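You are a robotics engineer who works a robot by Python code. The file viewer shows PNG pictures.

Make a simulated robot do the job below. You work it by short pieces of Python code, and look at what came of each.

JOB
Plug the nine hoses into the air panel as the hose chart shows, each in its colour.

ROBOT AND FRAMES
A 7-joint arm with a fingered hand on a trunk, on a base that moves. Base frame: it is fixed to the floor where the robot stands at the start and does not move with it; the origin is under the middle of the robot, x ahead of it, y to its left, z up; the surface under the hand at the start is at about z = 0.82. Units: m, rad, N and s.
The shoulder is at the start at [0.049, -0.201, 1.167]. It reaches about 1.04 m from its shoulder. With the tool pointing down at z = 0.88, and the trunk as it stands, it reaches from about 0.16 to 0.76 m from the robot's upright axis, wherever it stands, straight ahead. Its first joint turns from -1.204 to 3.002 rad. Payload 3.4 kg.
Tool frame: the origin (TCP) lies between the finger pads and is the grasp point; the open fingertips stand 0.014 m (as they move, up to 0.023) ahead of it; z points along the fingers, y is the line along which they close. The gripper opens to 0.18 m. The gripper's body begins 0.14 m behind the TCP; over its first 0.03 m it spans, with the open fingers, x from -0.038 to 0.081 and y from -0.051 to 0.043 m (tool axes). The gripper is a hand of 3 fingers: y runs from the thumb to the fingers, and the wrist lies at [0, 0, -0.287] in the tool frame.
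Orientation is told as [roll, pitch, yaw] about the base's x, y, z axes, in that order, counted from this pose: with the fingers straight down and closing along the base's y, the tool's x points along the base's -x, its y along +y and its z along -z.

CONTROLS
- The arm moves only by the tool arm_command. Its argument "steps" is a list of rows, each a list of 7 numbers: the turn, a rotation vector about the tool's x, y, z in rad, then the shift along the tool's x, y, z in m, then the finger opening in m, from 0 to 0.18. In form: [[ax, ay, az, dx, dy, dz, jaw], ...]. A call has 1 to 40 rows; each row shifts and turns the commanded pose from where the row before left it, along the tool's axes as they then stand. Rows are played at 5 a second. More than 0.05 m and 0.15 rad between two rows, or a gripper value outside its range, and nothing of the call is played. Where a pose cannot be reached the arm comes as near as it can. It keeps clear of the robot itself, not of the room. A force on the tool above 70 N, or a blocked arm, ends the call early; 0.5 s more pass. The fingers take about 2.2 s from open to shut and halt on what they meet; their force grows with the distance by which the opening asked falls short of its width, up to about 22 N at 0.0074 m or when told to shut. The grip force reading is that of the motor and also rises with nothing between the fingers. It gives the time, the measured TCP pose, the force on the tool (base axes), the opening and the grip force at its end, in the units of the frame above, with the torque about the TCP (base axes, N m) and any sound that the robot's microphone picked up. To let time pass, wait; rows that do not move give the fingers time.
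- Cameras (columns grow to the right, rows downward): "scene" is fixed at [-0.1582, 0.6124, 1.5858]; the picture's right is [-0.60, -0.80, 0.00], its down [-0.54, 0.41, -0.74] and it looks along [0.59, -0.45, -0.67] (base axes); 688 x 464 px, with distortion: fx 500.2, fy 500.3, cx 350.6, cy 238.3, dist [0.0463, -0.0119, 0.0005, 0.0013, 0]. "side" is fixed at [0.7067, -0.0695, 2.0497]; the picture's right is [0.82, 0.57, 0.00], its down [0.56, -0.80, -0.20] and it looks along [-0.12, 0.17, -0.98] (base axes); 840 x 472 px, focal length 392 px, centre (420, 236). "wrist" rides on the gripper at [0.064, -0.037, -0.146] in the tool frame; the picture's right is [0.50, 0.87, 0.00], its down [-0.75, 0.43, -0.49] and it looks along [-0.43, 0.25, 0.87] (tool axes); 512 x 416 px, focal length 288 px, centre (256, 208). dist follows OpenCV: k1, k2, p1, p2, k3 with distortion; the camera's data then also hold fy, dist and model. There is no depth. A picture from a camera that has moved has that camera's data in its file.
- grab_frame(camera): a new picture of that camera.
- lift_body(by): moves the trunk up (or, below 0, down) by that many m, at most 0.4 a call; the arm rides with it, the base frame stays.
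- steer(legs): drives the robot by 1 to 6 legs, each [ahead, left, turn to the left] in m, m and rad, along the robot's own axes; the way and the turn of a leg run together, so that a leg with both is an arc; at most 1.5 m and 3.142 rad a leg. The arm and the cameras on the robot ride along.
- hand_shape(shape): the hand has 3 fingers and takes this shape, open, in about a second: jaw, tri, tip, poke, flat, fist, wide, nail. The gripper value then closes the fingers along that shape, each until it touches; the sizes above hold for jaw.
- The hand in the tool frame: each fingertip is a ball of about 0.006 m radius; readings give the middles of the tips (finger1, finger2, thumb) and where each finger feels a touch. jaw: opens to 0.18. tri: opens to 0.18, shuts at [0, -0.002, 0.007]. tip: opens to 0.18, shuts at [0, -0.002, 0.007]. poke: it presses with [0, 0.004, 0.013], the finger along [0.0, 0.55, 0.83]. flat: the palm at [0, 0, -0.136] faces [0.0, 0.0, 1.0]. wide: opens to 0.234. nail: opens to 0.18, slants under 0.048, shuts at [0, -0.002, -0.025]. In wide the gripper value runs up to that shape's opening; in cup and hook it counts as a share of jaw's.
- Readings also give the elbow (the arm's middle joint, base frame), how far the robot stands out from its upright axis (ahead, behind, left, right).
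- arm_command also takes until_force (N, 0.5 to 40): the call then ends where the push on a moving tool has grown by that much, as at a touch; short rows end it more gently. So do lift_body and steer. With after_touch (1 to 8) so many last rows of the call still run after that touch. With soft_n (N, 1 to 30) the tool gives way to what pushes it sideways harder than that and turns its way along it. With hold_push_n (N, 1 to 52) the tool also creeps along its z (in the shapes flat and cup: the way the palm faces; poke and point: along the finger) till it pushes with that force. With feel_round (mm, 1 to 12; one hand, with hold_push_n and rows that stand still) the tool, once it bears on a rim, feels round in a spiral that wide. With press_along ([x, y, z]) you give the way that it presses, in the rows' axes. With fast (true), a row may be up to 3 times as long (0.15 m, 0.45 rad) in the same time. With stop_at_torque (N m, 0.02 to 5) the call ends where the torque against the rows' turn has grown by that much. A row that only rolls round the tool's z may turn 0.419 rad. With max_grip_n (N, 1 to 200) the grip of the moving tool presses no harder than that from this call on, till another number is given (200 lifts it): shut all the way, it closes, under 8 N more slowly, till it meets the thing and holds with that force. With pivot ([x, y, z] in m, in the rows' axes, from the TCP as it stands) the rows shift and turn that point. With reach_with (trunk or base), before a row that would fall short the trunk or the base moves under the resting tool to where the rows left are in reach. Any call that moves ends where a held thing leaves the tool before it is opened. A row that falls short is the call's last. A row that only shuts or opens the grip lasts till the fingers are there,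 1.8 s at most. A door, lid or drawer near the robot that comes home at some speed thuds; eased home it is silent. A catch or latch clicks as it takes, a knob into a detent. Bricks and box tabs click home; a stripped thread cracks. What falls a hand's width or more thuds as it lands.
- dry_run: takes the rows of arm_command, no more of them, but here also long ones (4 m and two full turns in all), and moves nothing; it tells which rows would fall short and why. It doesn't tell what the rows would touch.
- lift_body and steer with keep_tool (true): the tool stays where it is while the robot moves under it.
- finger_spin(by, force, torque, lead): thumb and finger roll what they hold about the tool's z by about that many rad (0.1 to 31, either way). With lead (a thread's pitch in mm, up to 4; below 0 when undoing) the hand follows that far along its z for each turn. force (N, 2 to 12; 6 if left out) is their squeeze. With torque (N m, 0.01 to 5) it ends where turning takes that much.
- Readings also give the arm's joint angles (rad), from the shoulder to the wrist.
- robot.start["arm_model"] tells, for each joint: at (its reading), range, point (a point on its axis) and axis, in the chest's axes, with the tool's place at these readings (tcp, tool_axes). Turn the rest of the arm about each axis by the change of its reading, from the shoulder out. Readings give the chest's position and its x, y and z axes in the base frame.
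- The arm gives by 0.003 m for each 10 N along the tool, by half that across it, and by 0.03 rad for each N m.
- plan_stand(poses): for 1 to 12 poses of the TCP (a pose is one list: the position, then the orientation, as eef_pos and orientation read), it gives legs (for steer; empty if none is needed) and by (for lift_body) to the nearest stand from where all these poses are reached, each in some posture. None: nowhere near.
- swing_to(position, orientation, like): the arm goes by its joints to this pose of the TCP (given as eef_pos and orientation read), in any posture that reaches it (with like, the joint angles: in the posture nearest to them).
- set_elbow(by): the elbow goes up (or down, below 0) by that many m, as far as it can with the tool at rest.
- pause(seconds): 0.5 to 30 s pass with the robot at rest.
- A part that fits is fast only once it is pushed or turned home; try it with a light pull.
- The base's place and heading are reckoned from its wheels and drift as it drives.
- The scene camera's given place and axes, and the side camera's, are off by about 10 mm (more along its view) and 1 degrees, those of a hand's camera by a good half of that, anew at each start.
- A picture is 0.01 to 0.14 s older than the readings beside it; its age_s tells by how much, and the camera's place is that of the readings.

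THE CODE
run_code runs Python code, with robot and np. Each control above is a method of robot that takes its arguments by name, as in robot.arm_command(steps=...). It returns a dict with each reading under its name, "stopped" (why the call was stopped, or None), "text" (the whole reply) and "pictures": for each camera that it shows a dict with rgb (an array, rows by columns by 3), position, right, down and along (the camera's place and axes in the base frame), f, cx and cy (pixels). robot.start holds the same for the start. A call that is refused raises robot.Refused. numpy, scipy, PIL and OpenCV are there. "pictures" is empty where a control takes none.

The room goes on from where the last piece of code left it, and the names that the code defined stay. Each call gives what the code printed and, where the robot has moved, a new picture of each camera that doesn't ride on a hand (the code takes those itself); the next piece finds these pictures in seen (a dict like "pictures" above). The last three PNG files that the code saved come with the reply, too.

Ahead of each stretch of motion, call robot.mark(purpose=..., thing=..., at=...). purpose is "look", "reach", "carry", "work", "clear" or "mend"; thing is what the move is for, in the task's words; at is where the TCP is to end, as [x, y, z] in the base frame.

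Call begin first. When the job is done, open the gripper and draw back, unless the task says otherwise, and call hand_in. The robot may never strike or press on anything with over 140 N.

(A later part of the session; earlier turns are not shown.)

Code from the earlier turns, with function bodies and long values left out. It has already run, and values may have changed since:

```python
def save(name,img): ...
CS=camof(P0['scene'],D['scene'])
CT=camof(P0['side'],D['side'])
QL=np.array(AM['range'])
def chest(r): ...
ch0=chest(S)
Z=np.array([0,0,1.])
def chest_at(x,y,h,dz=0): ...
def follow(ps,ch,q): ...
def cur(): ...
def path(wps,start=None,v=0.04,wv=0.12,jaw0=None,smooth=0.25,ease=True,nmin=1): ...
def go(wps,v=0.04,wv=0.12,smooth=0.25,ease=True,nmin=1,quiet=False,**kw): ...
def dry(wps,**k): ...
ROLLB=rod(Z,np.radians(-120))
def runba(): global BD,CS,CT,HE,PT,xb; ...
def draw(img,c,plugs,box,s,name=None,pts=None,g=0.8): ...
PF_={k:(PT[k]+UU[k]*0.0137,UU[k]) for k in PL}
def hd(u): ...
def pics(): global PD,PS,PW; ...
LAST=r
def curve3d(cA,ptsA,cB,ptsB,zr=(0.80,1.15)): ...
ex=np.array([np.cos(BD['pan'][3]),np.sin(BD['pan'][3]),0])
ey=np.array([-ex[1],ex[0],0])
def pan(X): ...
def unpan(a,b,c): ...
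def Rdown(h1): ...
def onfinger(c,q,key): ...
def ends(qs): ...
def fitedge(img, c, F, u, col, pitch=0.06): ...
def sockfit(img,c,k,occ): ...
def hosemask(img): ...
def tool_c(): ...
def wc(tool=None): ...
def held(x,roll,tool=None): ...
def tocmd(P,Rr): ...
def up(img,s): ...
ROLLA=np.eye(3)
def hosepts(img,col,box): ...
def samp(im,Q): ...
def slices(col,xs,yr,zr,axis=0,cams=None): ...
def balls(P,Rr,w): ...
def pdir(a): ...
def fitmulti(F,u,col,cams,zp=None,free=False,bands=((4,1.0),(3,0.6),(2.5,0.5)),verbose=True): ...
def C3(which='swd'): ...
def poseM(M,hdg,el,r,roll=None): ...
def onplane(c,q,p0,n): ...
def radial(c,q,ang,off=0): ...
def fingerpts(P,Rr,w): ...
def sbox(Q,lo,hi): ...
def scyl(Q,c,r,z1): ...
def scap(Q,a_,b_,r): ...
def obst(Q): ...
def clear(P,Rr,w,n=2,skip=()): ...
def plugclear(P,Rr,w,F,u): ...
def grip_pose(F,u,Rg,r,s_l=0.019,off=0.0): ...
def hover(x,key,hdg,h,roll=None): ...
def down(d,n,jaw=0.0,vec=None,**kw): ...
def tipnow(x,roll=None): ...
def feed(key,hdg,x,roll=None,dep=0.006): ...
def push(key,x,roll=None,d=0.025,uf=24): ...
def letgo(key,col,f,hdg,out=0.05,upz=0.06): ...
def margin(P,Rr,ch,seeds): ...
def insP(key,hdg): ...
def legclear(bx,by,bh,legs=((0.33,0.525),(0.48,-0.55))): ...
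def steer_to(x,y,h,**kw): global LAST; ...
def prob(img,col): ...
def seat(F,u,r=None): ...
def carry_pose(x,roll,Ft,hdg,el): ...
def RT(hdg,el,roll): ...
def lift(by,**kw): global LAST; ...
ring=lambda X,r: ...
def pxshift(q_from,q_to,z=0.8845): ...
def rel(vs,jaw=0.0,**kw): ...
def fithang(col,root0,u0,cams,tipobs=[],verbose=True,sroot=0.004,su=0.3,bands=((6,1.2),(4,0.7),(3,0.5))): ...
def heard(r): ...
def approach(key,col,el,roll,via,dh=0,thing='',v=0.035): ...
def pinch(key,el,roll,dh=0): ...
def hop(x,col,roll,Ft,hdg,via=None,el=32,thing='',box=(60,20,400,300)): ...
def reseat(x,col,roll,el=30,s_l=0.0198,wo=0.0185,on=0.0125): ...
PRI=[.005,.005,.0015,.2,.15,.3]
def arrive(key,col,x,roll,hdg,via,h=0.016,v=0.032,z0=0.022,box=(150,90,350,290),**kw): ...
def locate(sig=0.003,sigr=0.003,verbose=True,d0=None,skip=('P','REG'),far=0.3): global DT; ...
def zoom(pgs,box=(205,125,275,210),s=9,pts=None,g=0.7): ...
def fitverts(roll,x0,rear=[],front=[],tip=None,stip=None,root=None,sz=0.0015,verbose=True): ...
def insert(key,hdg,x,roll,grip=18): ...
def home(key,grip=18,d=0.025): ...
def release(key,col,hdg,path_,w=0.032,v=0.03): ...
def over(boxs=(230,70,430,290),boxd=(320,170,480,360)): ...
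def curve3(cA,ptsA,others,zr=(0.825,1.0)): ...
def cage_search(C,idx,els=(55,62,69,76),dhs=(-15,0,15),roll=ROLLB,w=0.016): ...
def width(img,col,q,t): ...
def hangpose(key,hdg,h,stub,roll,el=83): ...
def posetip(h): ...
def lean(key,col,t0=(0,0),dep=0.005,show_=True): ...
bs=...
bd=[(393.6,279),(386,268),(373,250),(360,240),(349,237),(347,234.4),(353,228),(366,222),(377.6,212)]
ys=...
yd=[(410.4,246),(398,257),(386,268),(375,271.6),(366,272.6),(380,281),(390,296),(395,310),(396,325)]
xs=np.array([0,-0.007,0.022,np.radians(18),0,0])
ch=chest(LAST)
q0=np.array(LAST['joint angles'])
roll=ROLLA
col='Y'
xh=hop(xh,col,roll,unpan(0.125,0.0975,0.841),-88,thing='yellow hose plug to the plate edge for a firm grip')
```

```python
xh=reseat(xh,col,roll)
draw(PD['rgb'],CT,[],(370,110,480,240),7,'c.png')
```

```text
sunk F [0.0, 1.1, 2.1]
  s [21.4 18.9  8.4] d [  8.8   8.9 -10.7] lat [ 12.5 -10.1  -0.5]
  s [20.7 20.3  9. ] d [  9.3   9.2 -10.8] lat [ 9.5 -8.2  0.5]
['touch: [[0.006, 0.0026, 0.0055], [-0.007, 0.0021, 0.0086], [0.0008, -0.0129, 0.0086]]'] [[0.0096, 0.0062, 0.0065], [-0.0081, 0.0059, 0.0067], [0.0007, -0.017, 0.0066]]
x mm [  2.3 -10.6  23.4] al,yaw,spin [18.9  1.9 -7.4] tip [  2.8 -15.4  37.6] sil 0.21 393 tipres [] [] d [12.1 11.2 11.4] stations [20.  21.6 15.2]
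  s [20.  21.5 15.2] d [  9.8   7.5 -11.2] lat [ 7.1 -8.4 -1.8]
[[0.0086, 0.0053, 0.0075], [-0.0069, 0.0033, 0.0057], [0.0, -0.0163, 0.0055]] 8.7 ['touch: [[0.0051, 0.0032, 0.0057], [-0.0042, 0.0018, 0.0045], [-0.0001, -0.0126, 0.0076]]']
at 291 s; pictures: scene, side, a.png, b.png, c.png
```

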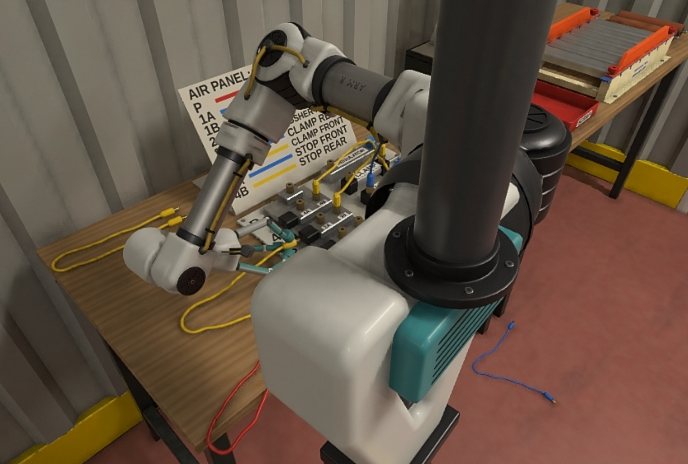

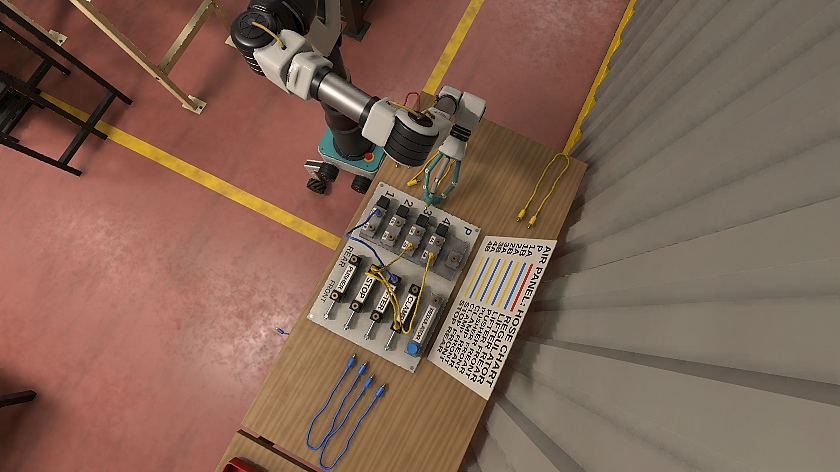

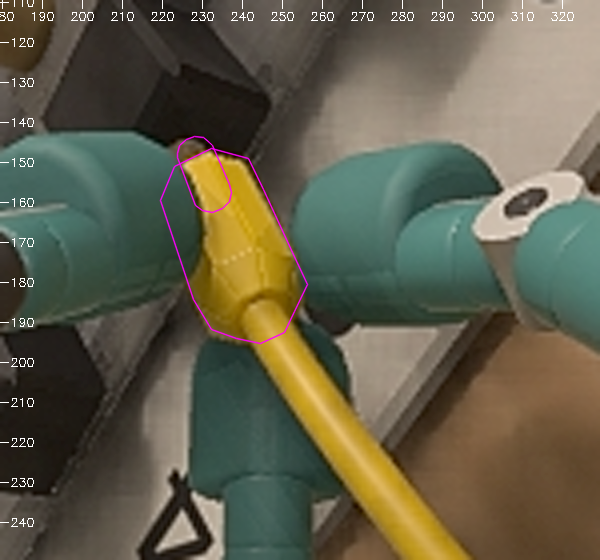

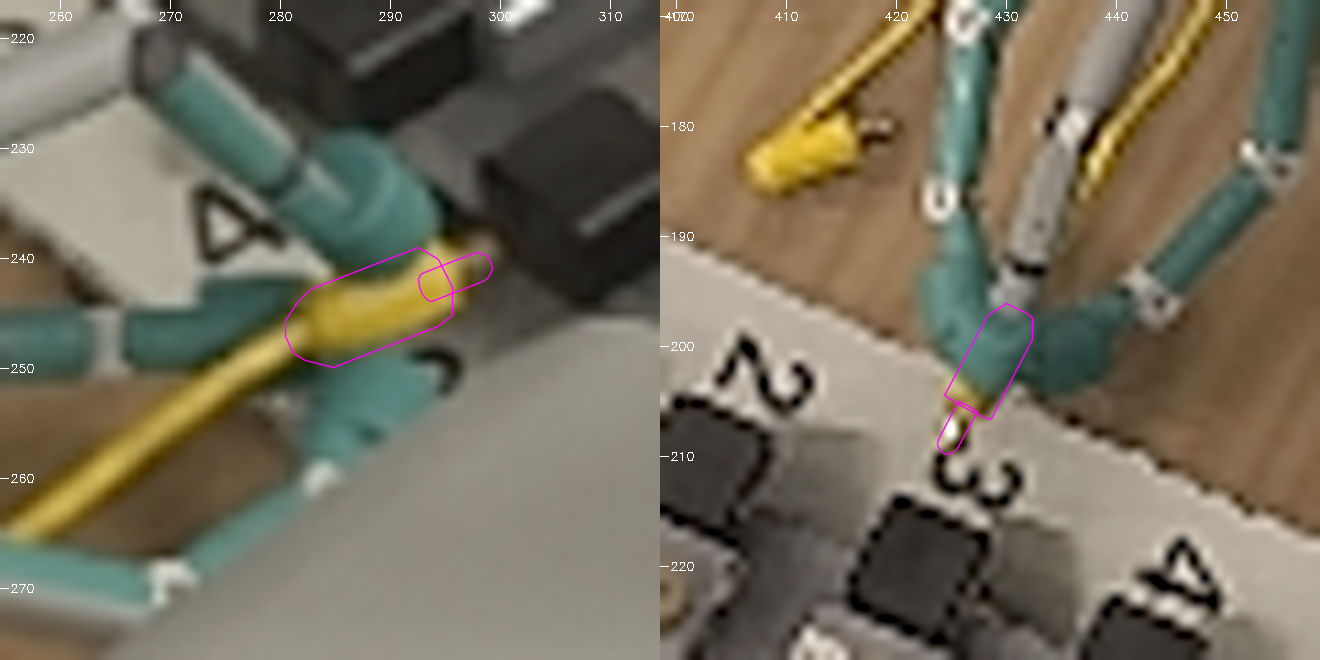

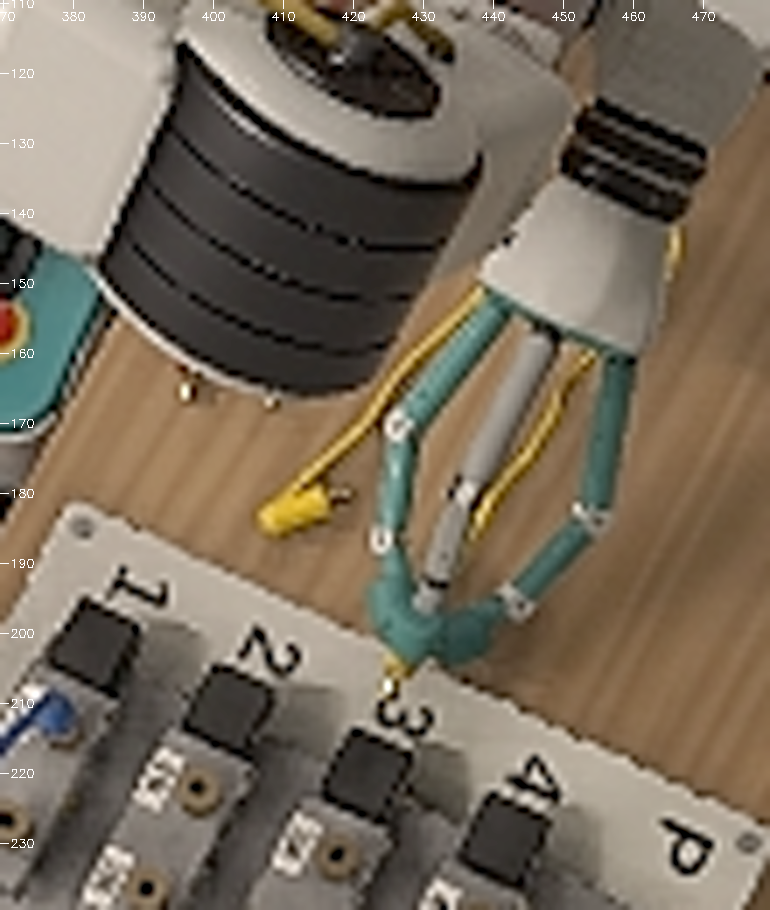

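```python
x_=xh.copy();x_[2]=0.022;x_[3]=np.radians(18);x_[1]=-0.007
Ph,Rhv=tocmd(*hover(x_,'LF',-80,0.016,roll))
via=[(unpan(0.09,0.125,0.95),RT(-92,42,roll),0),(unpan(-0.03,0.08,0.98),RT(-100,65,roll),0),(unpan(-0.075,-0.04,0.98),RT(-95,88,roll),0),(unpan(-0.06,-0.2,0.98),RT(-85,102,roll),0),(unpan(0.03,-0.31,0.975),Rhv,0)]
w=via+[(Ph+Z*0.04,Rhv,0),(Ph,Rhv,0)]
r=dry(w,v=0.035,wv=0.1)
ch=chest(LAST);q0=np.array(LAST['joint angles'])
for o in follow([cur()]+[p[:2] for p in w],ch,q0): print(o)
for key in ('1B','2B'):
  for hh,rl in ((122,ROLLB),(90,ROLLB),(-90,ROLLA)):
    P_,R_=hangpose(key,hh,0.0,0.02,rl,el=86);print(key,hh,margin(P_,R_,ch,[q0,np.array([1.588,1.417,-1.813,2.093,1.365,-1.328,-0.295])]))
print(QL)
```

```text
26 would fall short: row 7, 8, 9, 10, 11, 12, 13, 14, 15 (row 7: joint 4 at its end (1 is at the shoulder); short by 0.015 m and 0.052 rad; another posture of the arm reaches the last pose; with reach_with the robot looks for a place from which the rows are in reach)
fingertips at the last pose, as now bent (base frame): [[0.587, -0.131, 0.935], [0.602, -0.127, 0.936], [0.601, -0.148, 0.929]]
(array([ 1.86,  0.38, -2.31,  2.11,  1.63, -1.72,  0.16]), np.float64(0.0), np.float64(0.25), array([0.46, 0.19, 1.37]))
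(array([ 1.94,  1.02, -2.15,  2.51,  1.53, -1.7 ,  0.25]), np.float64(0.051), np.float64(0.0), array([ 0.37, -0.03,  1.35]))
(array([ 1.68,  1.91, -1.77,  2.51,  1.43, -1.58, -0.65]), np.float64(0.099), np.float64(0.0), array([ 0.07, -0.16,  1.28]))
(array([ 1.49,  1.99, -1.56,  2.08,  1.78, -1.47, -1.51]), np.float64(0.0), np.float64(0.1), array([ 0.04, -0.16,  1.31]))
(array([ 1.39,  1.66, -1.47,  1.38,  1.91, -1.57, -1.96]), np.float64(0.0), np.float64(0.44), array([ 0.17, -0.15,  1.3 ]))
(array([ 1.51,  1.39, -1.53,  1.12,  1.88, -1.61, -1.93]), np.float64(0.0), np.float64(0.4), array([ 0.27, -0.11,  1.29]))
(array([ 1.48,  1.37, -1.62,  1.1 ,  1.93, -1.51, -1.97]), np.float64(0.0), np.float64(0.49), array([ 0.27, -0.11,  1.28]))
1B 122 (0.14, array([ 1.5876,  1.7269, -1.7256,  2.3694,  1.5292, -1.4534, -0.3588]))
1B 90 (0.12, array([ 1.801 ,  1.7786, -1.92  ,  2.397 ,  1.4915, -1.4649,  0.1848]))
1B -90 (0.03, array([ 1.551 ,  1.6885, -1.7343,  2.4795,  1.3715, -1.5011, -0.6835]))
2B 122 (0.33, array([ 1.8435,  1.5557, -1.9668,  2.1838,  1.5631, -1.4457, -0.3761]))
2B 90 (0.3, array([ 1.8433,  1.5968, -1.9658,  2.2166,  1.5355, -1.4205,  0.1781]))
2B -90 (0.22, array([ 1.6647,  1.5243, -1.8208,  2.293 ,  1.4136, -1.4939, -0.7079]))
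[[-1.1519  2.9671]
 [-0.4014  2.5656]
 [-2.5656  2.5656]
 [ 0.0349  2.5133]
 [-2.8623  2.8623]
 [-2.0071  2.0071]
 [-3.002   3.002 ]]
at 291 s; pictures: scene, side
```

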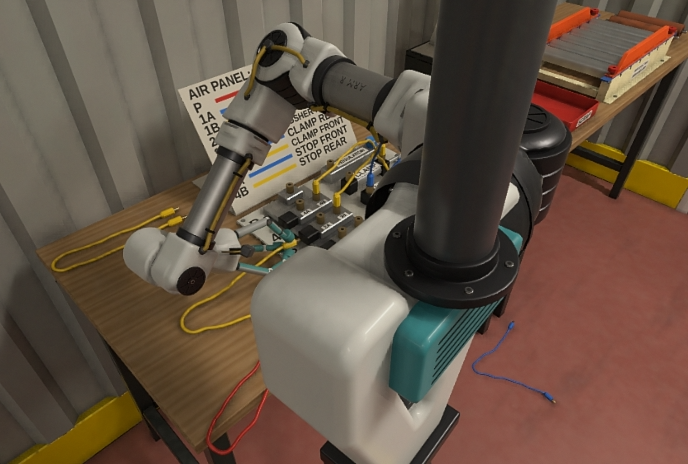

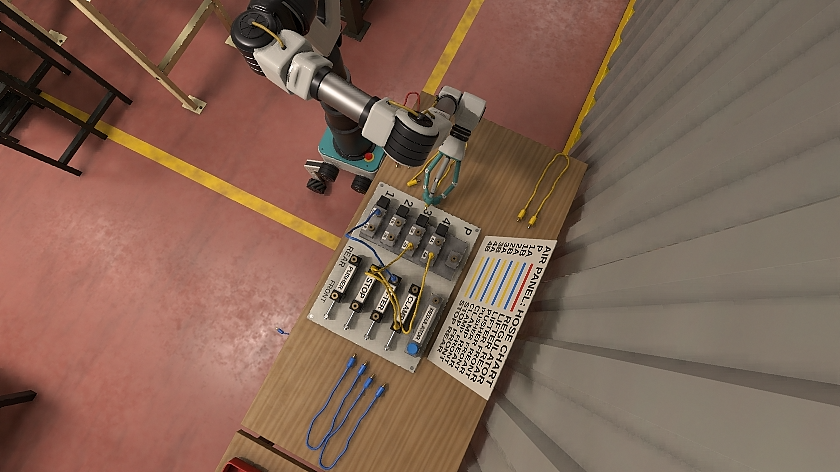

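```python
seeds=[q0,np.array([1.588,1.417,-1.813,2.093,1.365,-1.328,-0.295]),np.array([1.48,1.37,-1.62,1.1,1.93,-1.51,-1.97])]
T={'lane1':via[1][:2],'lane2':via[2][:2],'LF':(Ph-Z*0.04,Rhv),'1B':hangpose('1B',100,0,0.02,ROLLB,86),
 'Rb':poseM(PF_['Rb'][0]-PF_['Rb'][1]*0.02,-69,42,0.016,ROLLA),'Redge':poseM(unpan(0.06,0.117,0.827),-88,30,0.016,ROLLA),
 'REG':hover(x_,'REG',-85,-0.025,ROLLA),'P':hangpose('P',150,-0.02,0.02,ROLLB,86),'Y4b':poseM(PF_['Y4b'][0]-PF_['Y4b'][1]*0.02,-99,42,0.016,ROLLA)}
bx,by,bh=LAST['robot x, y, heading'];dz=chest(LAST)[0][2]-ch0[0][2];print(dz)
for back,lft in ((0.0,0),(0.08,0),(0.11,0),(0.14,0),(0.11,0.06),(0.11,-0.06)):
    p=np.array([bx,by,0])-ex*back+ey*lft;c_=chest_at(p[0],p[1],bh,dz)
    print(back,lft,{k:margin(*v,c_,seeds)[0] for k,v in T.items()})
```

```text
0.125
0.0 0 {'lane1': -1, 'lane2': -1, 'LF': 0.6, '1B': 0.08, 'Rb': 0.19, 'Redge': 0.13, 'REG': 0.65, 'P': 0.6, 'Y4b': -1}
0.08 0 {'lane1': 0.06, 'lane2': 0.0, 'LF': 0.48, '1B': 0.29, 'Rb': 0.21, 'Redge': 0.18, 'REG': -1, 'P': 0.6, 'Y4b': -1}
0.11 0 {'lane1': 0.15, 'lane2': 0.08, 'LF': -1, '1B': 0.38, 'Rb': 0.22, 'Redge': 0.17, 'REG': -1, 'P': 0.61, 'Y4b': -1}
0.14 0 {'lane1': 0.24, 'lane2': 0.16, 'LF': -1, '1B': 0.47, 'Rb': 0.24, 'Redge': 0.17, 'REG': -1, 'P': -1, 'Y4b': -1}
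0.11 0.06 {'lane1': 0.14, 'lane2': 0.18, 'LF': -1, '1B': 0.49, 'Rb': 0.21, 'Redge': 0.15, 'REG': -1, 'P': 0.55, 'Y4b': -1}
0.11 -0.06 {'lane1': 0.18, 'lane2': 0.0, 'LF': 0.6, '1B': 0.29, 'Rb': 0.26, 'Redge': 0.15, 'REG': -1, 'P': 0.63, 'Y4b': -1}
at 291 s; pictures: none, as the robot has not moved
```

```python
via=[(unpan(0.12,0.125,0.94),RT(-90,50,roll),0),(unpan(0.09,0.11,0.975),RT(-88,90,roll),0),(unpan(0.0,0.065,0.975),RT(-85,122,roll),0),(unpan(-0.06,-0.02,0.97),RT(-85,126,roll),0),(unpan(-0.06,-0.16,0.97),RT(-85,118,roll),0),(unpan(0.02,-0.29,0.975),RT(-82,110,roll),0)]
w=via+[(Ph+Z*0.04,Rhv,0),(Ph,Rhv,0)]
r=dry(w,v=0.035,wv=0.11)
for o in follow([cur()]+[p[:2] for p in w],ch,q0): print(o)
AR={'blue':unpan(0,0,0)*0}
BL=np.array([unpan(*p) for p in [(0.136,-0.16,0.915),(0.123,-0.155,0.974),(0.095,-0.14,1.03),(0.06,-0.135,1.09),(0.03,-0.129,1.122),(0.005,-0.13,1.11),(-0.001,-0.096,1.051),(0.0,-0.05,0.985),(0,0,0.915)]])
YL=np.array([unpan(*p) for p in [(0.136,-0.05,0.915),(0.116,-0.136,0.97),(0.095,-0.185,1.05),(0.09,-0.19,1.095),(0.123,-0.195,1.1),(0.16,-0.22,1.05),(0.195,-0.265,0.98),(0.204,-0.28,0.915)]])
def archclear(P,Rr,w,curves):
    fp=fingerpts(P,Rr,w);best=(9,)
    for n,C in curves.items():
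        D=np.vstack([np.linspace(a,b,8) for a,b in zip(C[:-1],C[1:])]);d=np.linalg.norm(fp[:,None,:3]-D[None],axis=2).min(1)-fp[:,3]-0.003
        if d.min()<best[0]: best=(float(d.min().round(3)),n,int(d.argmin()))
    return best
print([archclear(p,R_,0.018,{'B':BL,'Y':YL}) for p,R_,j in path(w,v=0.035,wv=0.11)])
```

```text
33 every row is in reach
fingertips at the last pose, as now bent (base frame): [[0.587, -0.131, 0.935], [0.602, -0.128, 0.936], [0.601, -0.148, 0.929]]
(array([ 1.83,  0.51, -2.24,  2.1 ,  1.51, -1.69,  0.04]), np.float64(0.0), np.float64(0.25), array([0.46, 0.14, 1.36]))
(array([ 1.85,  1.19, -1.97,  2.34,  1.53, -1.39, -0.4 ]), np.float64(0.0), np.float64(0.17), array([ 0.33, -0.07,  1.33]))
(array([ 1.84,  1.73, -1.94,  2.32,  1.95, -1.22, -1.09]), np.float64(0.0), np.float64(0.13), array([ 0.14, -0.15,  1.27]))
(array([ 1.81,  1.97, -1.88,  2.21,  2.05, -1.4 , -1.39]), np.float64(0.0), np.float64(0.23), array([ 0.05, -0.16,  1.26]))
(array([ 1.58,  1.95, -1.67,  1.94,  2.02, -1.49, -1.64]), np.float64(0.0), np.float64(0.43), array([ 0.06, -0.16,  1.29]))
(array([ 1.43,  1.68, -1.51,  1.43,  1.93, -1.59, -1.89]), np.float64(0.0), np.float64(0.42), array([ 0.16, -0.15,  1.3 ]))
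(array([ 1.53,  1.39, -1.57,  1.12,  1.89, -1.6 , -1.93]), np.float64(0.0), np.float64(0.41), array([ 0.27, -0.11,  1.29]))
(array([ 1.5 ,  1.37, -1.65,  1.1 ,  1.93, -1.51, -1.98]), np.float64(0.0), np.float64(0.5), array([ 0.27, -0.11,  1.28]))
[(0.145, 'Y', 48), (0.145, 'Y', 48), (0.148, 'Y', 48), (0.152, 'Y', 48), (0.152, 'B', 48), (0.147, 'B', 48), (0.144, 'B', 48), (0.14, 'B', 48), (0.137, 'B', 50), (0.133, 'B', 56), (0.121, 'B', 56), (0.101, 'B', 56), (0.082, 'B', 56), (0.06, 'B', 64), (0.039, 'B', 64), (0.017, 'B', 64), (0.005, 'B', 64), (-0.001, 'B', 72), (0.004, 'B', 72), (0.006, 'B', 42), (0.0, 'B', 40), (0.025, 'B', 40), (0.051, 'B', 40), (0.073, 'Y', 40), (0.062, 'Y', 40), (0.065, 'Y', 40), (0.078, 'Y', 40), (0.077, 'Y', 40), (0.055, 'Y', 39), (0.031, 'Y', 35), (0.014, 'Y', 33), (0.01, 'Y', 36), (0.009, 'Y', 37)]
at 291 s; pictures: scene, side
```

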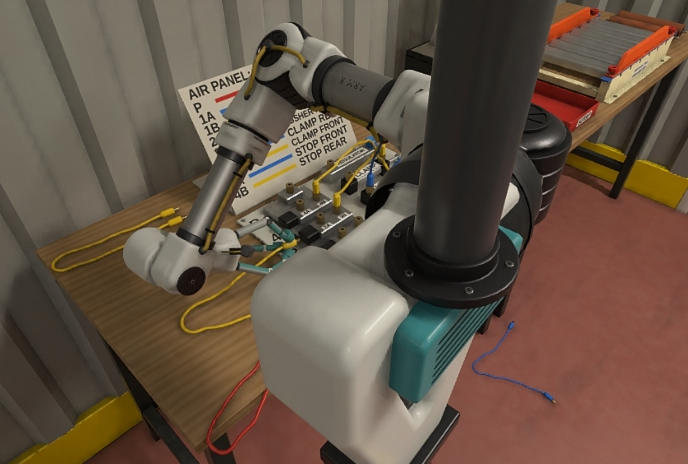

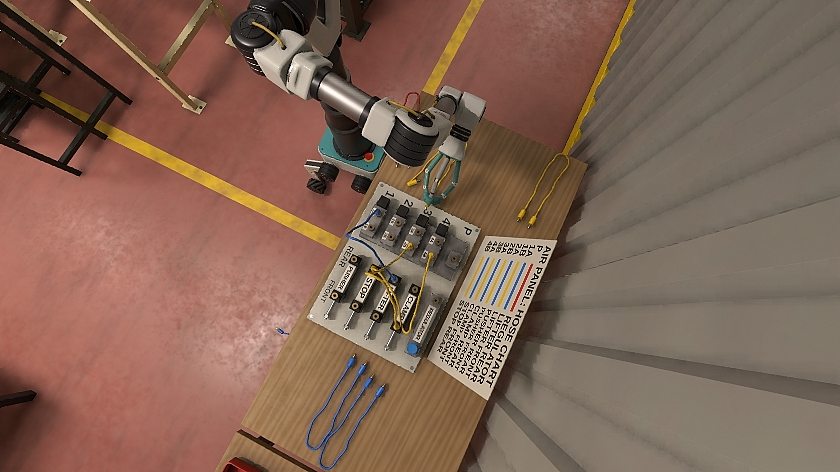

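```python
via=[(unpan(0.12,0.125,0.94),RT(-90,50,roll),0),(unpan(0.09,0.11,0.975),RT(-88,90,roll),0),(unpan(-0.01,0.07,0.975),RT(-85,122,roll),0),(unpan(-0.072,-0.02,0.97),RT(-85,126,roll),0),(unpan(-0.068,-0.16,0.97),RT(-85,118,roll),0),(unpan(0.02,-0.27,0.97),RT(-82,110,roll),0)]
r=dry(via,v=0.035,wv=0.11);assert 'every row' in r['text']
robot.mark(purpose='carry',thing='yellow hose plug to the lifter front socket',at=[float(v) for v in Ph])
r=go(via,v=0.035,wv=0.11,quiet=True);print(r['stopped'],r['contact_force'],r['fingertips'],r['grasp_force'],heard(r))
pics();over(boxd=(330,130,490,350));draw(PW['rgb'],wc(),[],(0,0,512,416),2,'w.png')
```

```text
28 every row is in reach
fingertips at the last pose, as now bent (base frame): [[0.472, -0.133, 0.967], [0.487, -0.13, 0.967], [0.485, -0.15, 0.96]]
None [-0.2, -0.2, 0.7] [[0.0086, 0.0053, 0.0075], [-0.0045, 0.0054, 0.007], [0.0, -0.0163, 0.0055]] 8.8 []
at 299 s; pictures: scene, side, a.png, w.png
```

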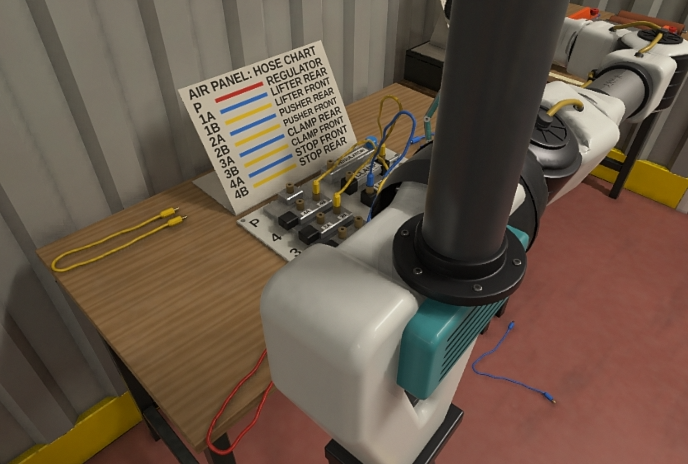

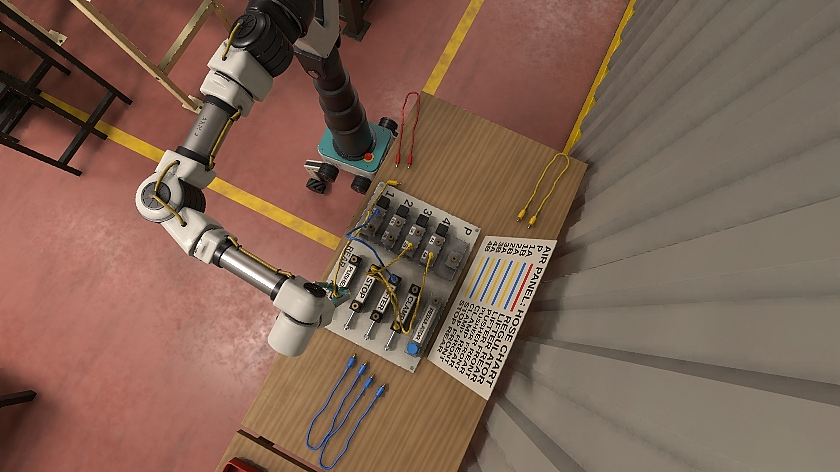

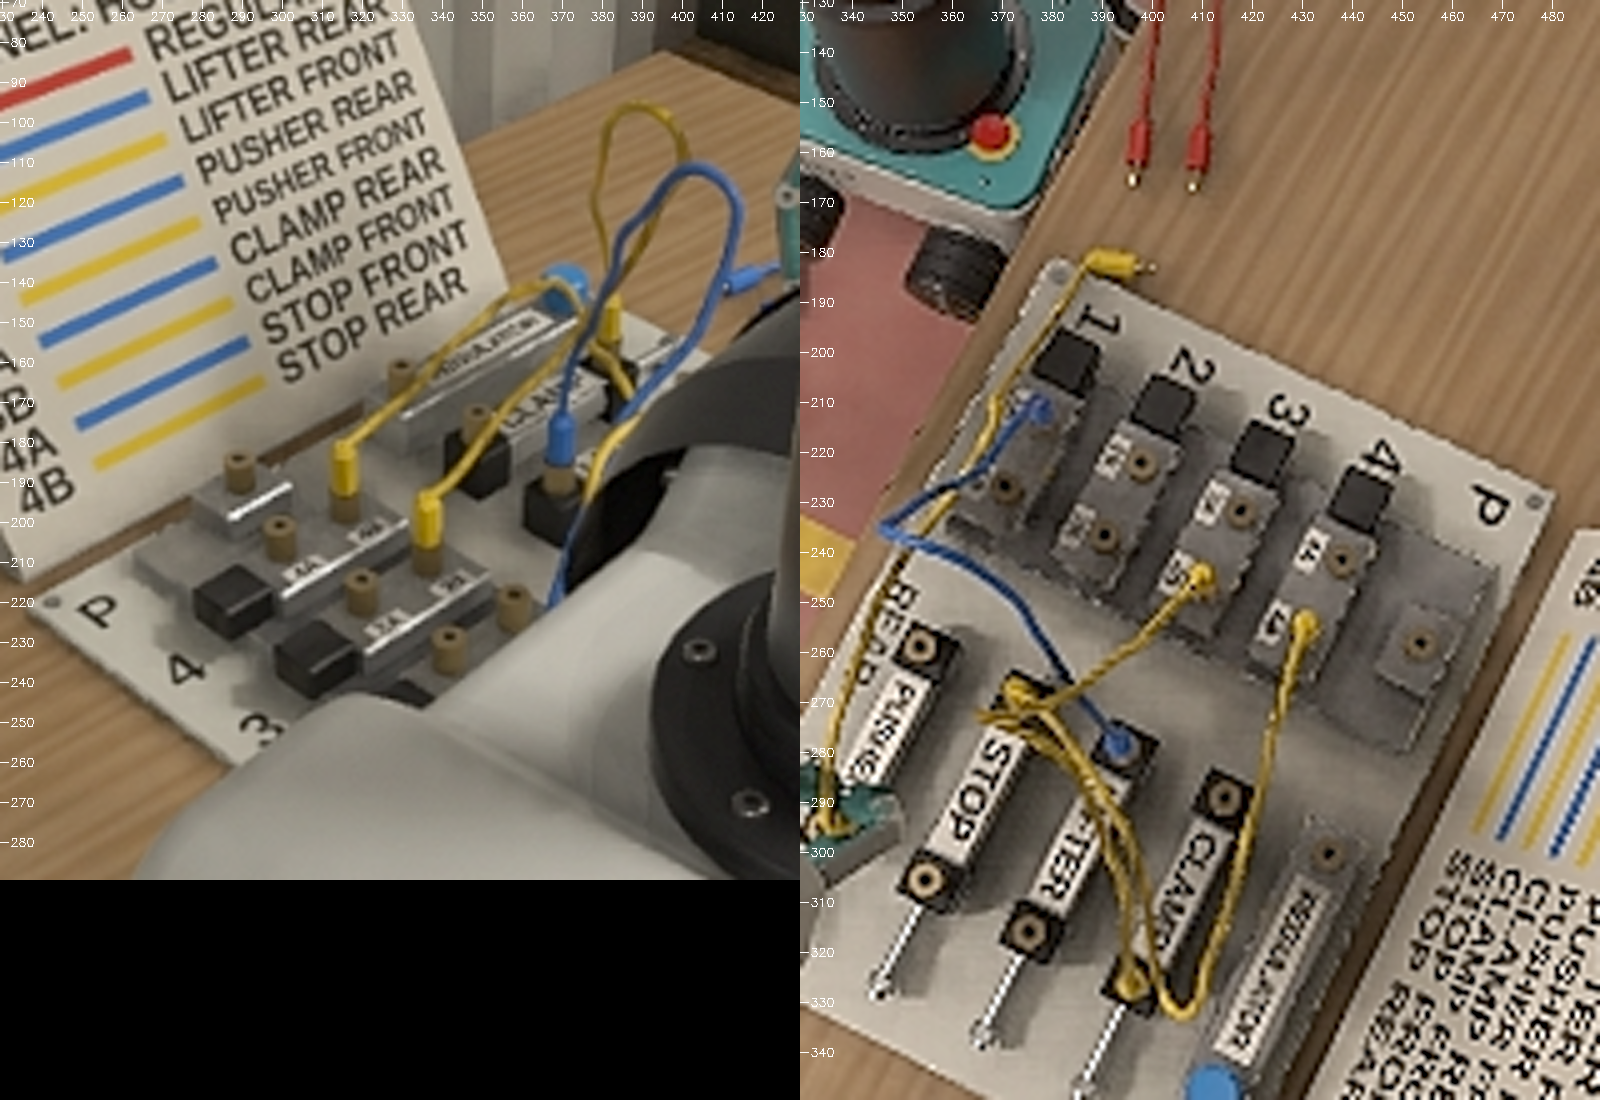

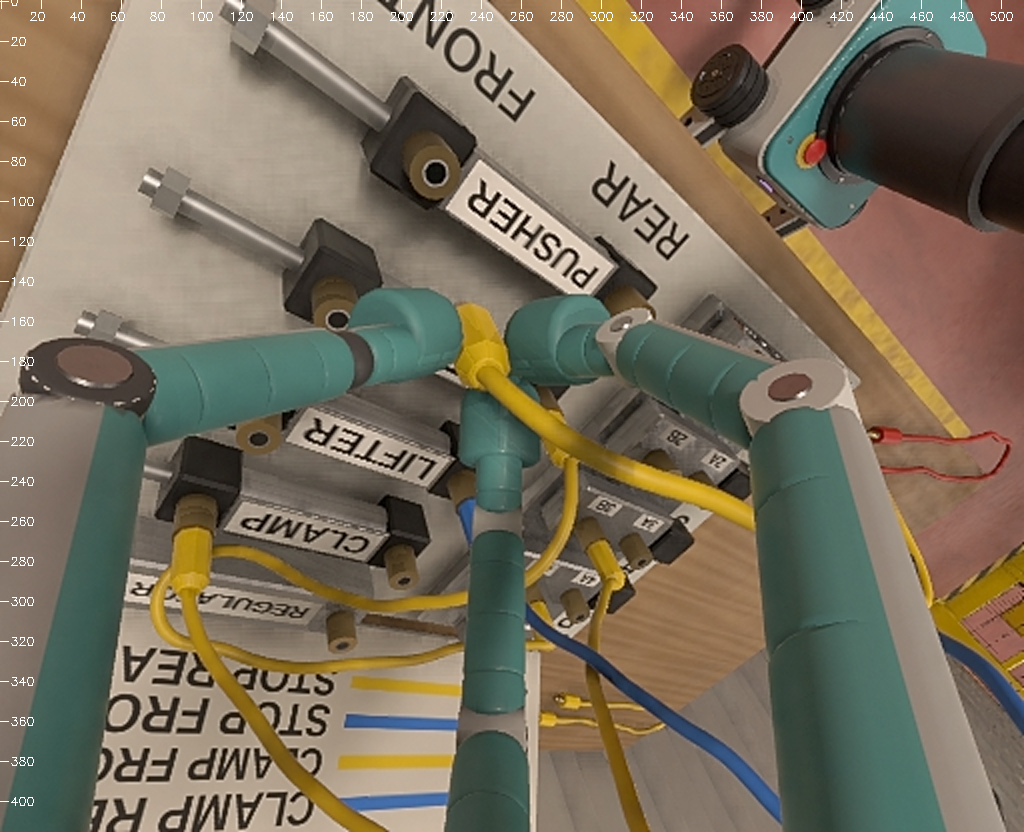

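```python
xh=arrive('LF',col,xh,roll,-80,[])
zoom([held(xh,roll)],pts=[PT['LF']])
draw(PD['rgb'],CT,[],(330,160,440,340),6,'c.png')
```

```text
8 every row is in reach
fingertips at the last pose, as now bent (base frame): [[0.59, -0.131, 0.935], [0.602, -0.127, 0.936], [0.604, -0.147, 0.928]]
clear (37.3, 'LF', 'th', 0)
None [-0.6, 0.6, -0.5] [[0.0081, 0.004, 0.0073], [-0.005, 0.0039, 0.0066], [-0.0006, -0.0165, 0.0063]] 8.6 ['touch: [[0.004, 0.0007, 0.0066], [-0.0029, 0.0011, 0.0065], [0.0003, -0.0128, 0.0065]]']
DT [ 4.1  2.7 -0.3 -0.1 -0.2  4. ] {'PR': 0.1, 'SF': 0.1, 'LF': 0.1}
x mm [  2.5 -12.5   8.2] al,yaw,spin [50.7 -0.4  8. ] tip [  2.4 -24.1  17.7] sil 0.34 279 tipres [] [] d [11.2 11.9  5.1] stations [13.3 13.6 -1.9]
tip off [  5.2 -15.8  30.9]
at 304 s; pictures: scene, side, b.png, a.png, c.png
```

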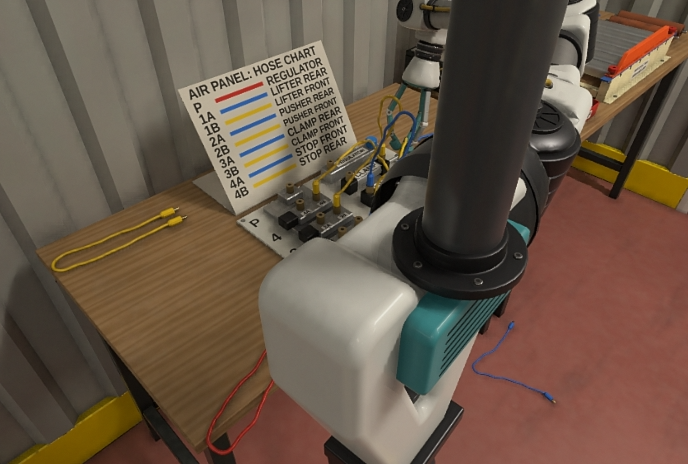

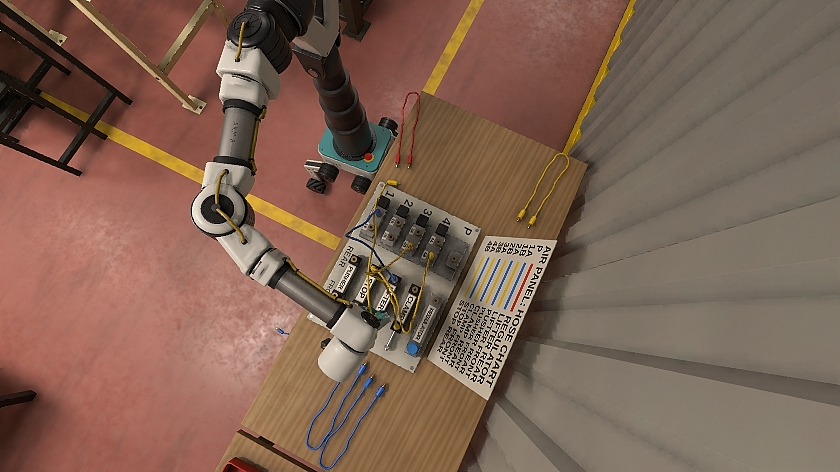

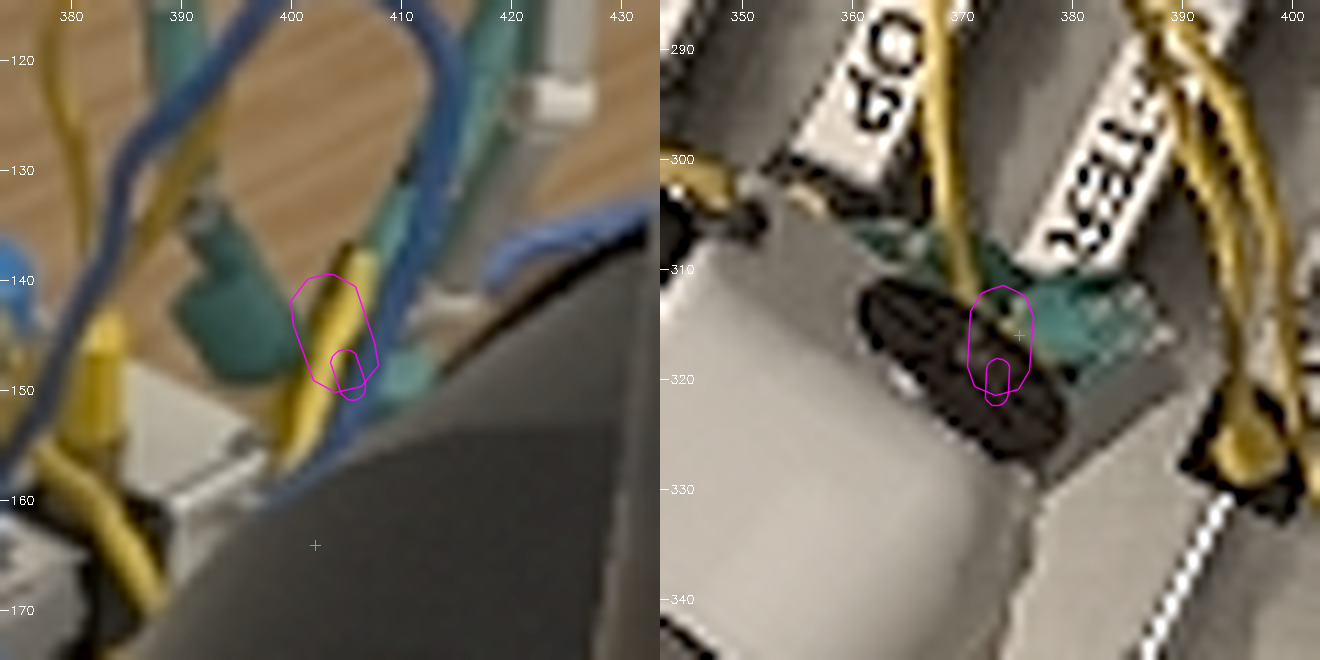

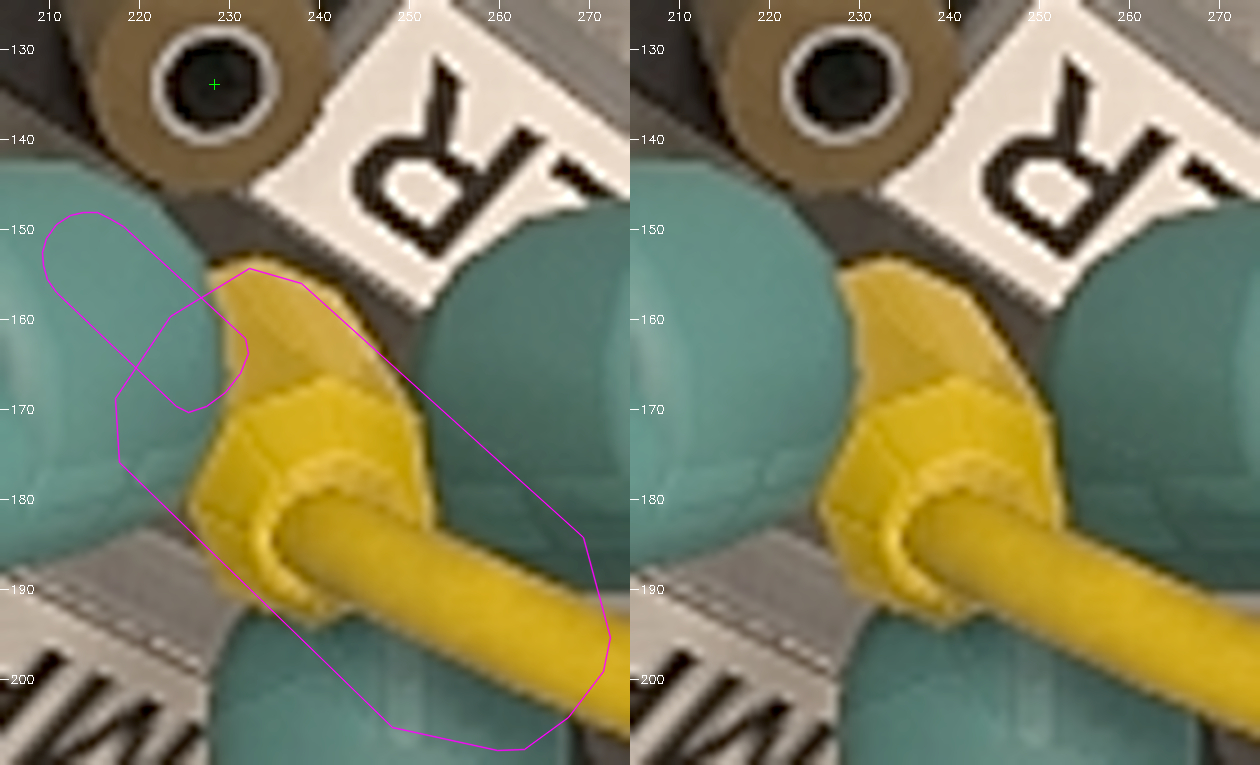

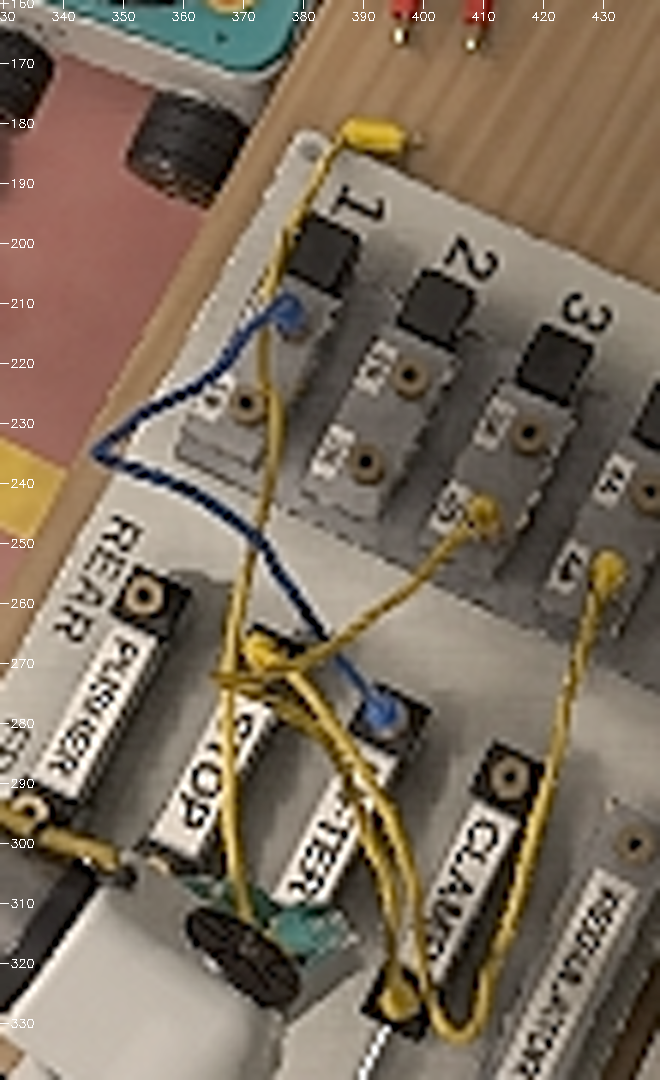

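```python
im=PW['rgb'][145:200,218:260].astype(float)
g=im[...,0]*0.6+im[...,1]*0.4
def zoomc(box,s=18,lo=110,hi=225):
    x0,y0,x1,y1=box;g=PW['rgb'].astype(float);g=np.clip((g.max(2)-lo)/(hi-lo),0,1)*255;g=np.repeat(g[...,None],3,2).astype(np.uint8)
    save('b.png',np.hstack([draw(g,wc(),[],box,s,None,g=1),draw(PW['rgb'],wc(),[],box,s,None,g=0.9)]))
zoomc((218,145,260,200))
x1=fitverts(roll,np.array([0,-0.008,0.0225,np.radians(17),0,0]),rear=[(225.4,181.5),(230.6,170.3),(240.9,166.5),(250.4,171.2),(252.7,182.3),(228.9,190),(238.9,194)],front=[(233.4,153.2),(241.7,156.5)],root=np.array([242.5,184]))
print('tip off',(1000*(pan(tipnow(x1,roll))-pan(PT['LF']))).round(1))
zoom([held(x1,roll)],pts=[PT['LF']])
```

```text
x [-1.8 -8.6 23.3] [10.2 -8.6 -0.6] tip(tool) [ -4.  -11.2  37.9] res [[-0.1, -1.6, -0.5, 0.7, 0.2, 0.5, 0.7, -0.0, 2.0, -2.3, 0.1, 0.2, -0.4, 0.0], [-0.4, -0.5, 0.3, 0.7], [], [], [-0.7, 0.8], [0.6, -0.2, -0.5]] stations [19.2 17.9 15.3]
tip off [ 8.8  3.5 15.9]
at 304 s; pictures: b.png, a.png
```

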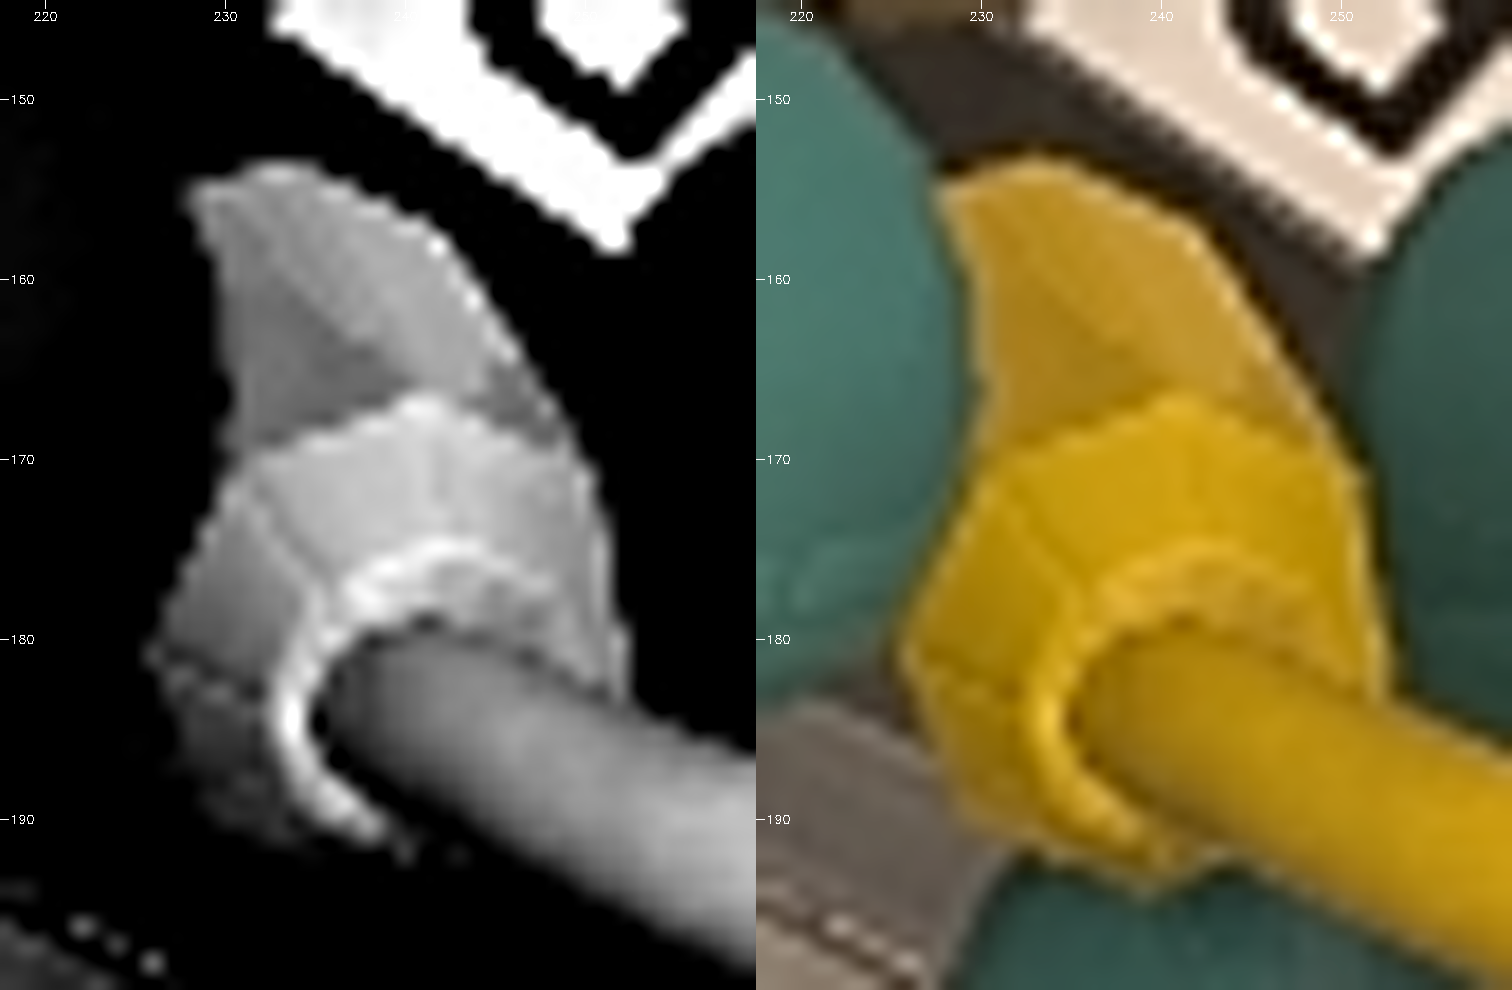

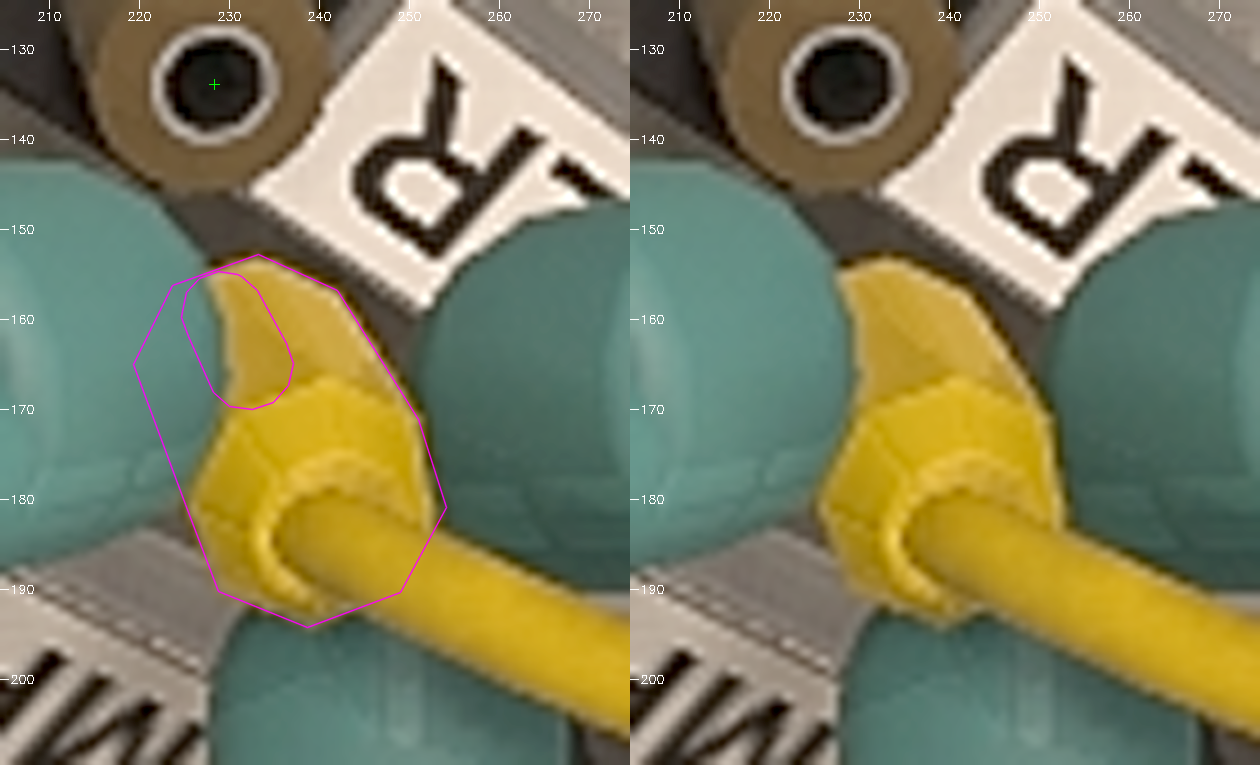

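```python
xh=fitverts(roll,np.array([0,-0.008,0.0225,np.radians(14),0,0]),rear=[(225.4,181.0),(230.6,170.3),(241.1,166.4),(250.5,170.8),(228.9,190),(238.9,194)],front=[(233.4,153.0),(241.8,156.8)],root=np.array([242.0,183.8]))
Pi,Ri=hover(xh,'LF',-80,0.0,roll);print(clear(Pi-Z*0.015,Ri,0.018),margin(Pi-Z*0.025,Ri,chest(LAST),[np.array(LAST['joint angles'])])[0])
ok=insert('LF',-80,xh,roll);print(ok)
pics();zoom([held(xh,roll)],pts=[PT['LF']])
```

```text
x [-1.6 -8.5 22.9] [ 9.8 -9.  -1.1] tip(tool) [ -4.  -11.   37.5] res [[0.0, -1.0, -0.5, 0.3, -0.2, 0.1, 0.7, -0.0, 0.4, 0.1, 0.0, -0.2], [-0.3, -0.1, 0.3, 0.2], [], [], [-0.1, 0.7], [0.6, -0.0, -0.5]] stations [18.9 17.5 15. ]
[(8.7, 'LF', 'th', 0), (24.2, 'cyl2', 'th', 0)] 0.56
fed 3.8 mm [-0.6, 0.7, 4.9] False []
push [  2.9   0.1 -18.3] [2.9, -2.6, 20.6] False ['heard: snap'] [[0.0042, 0.0083, 0.0066], [-0.0022, 0.0061, 0.005], [0.0002, -0.0123, 0.0052]]
True
at 308 s; pictures: scene, side, a.png
```

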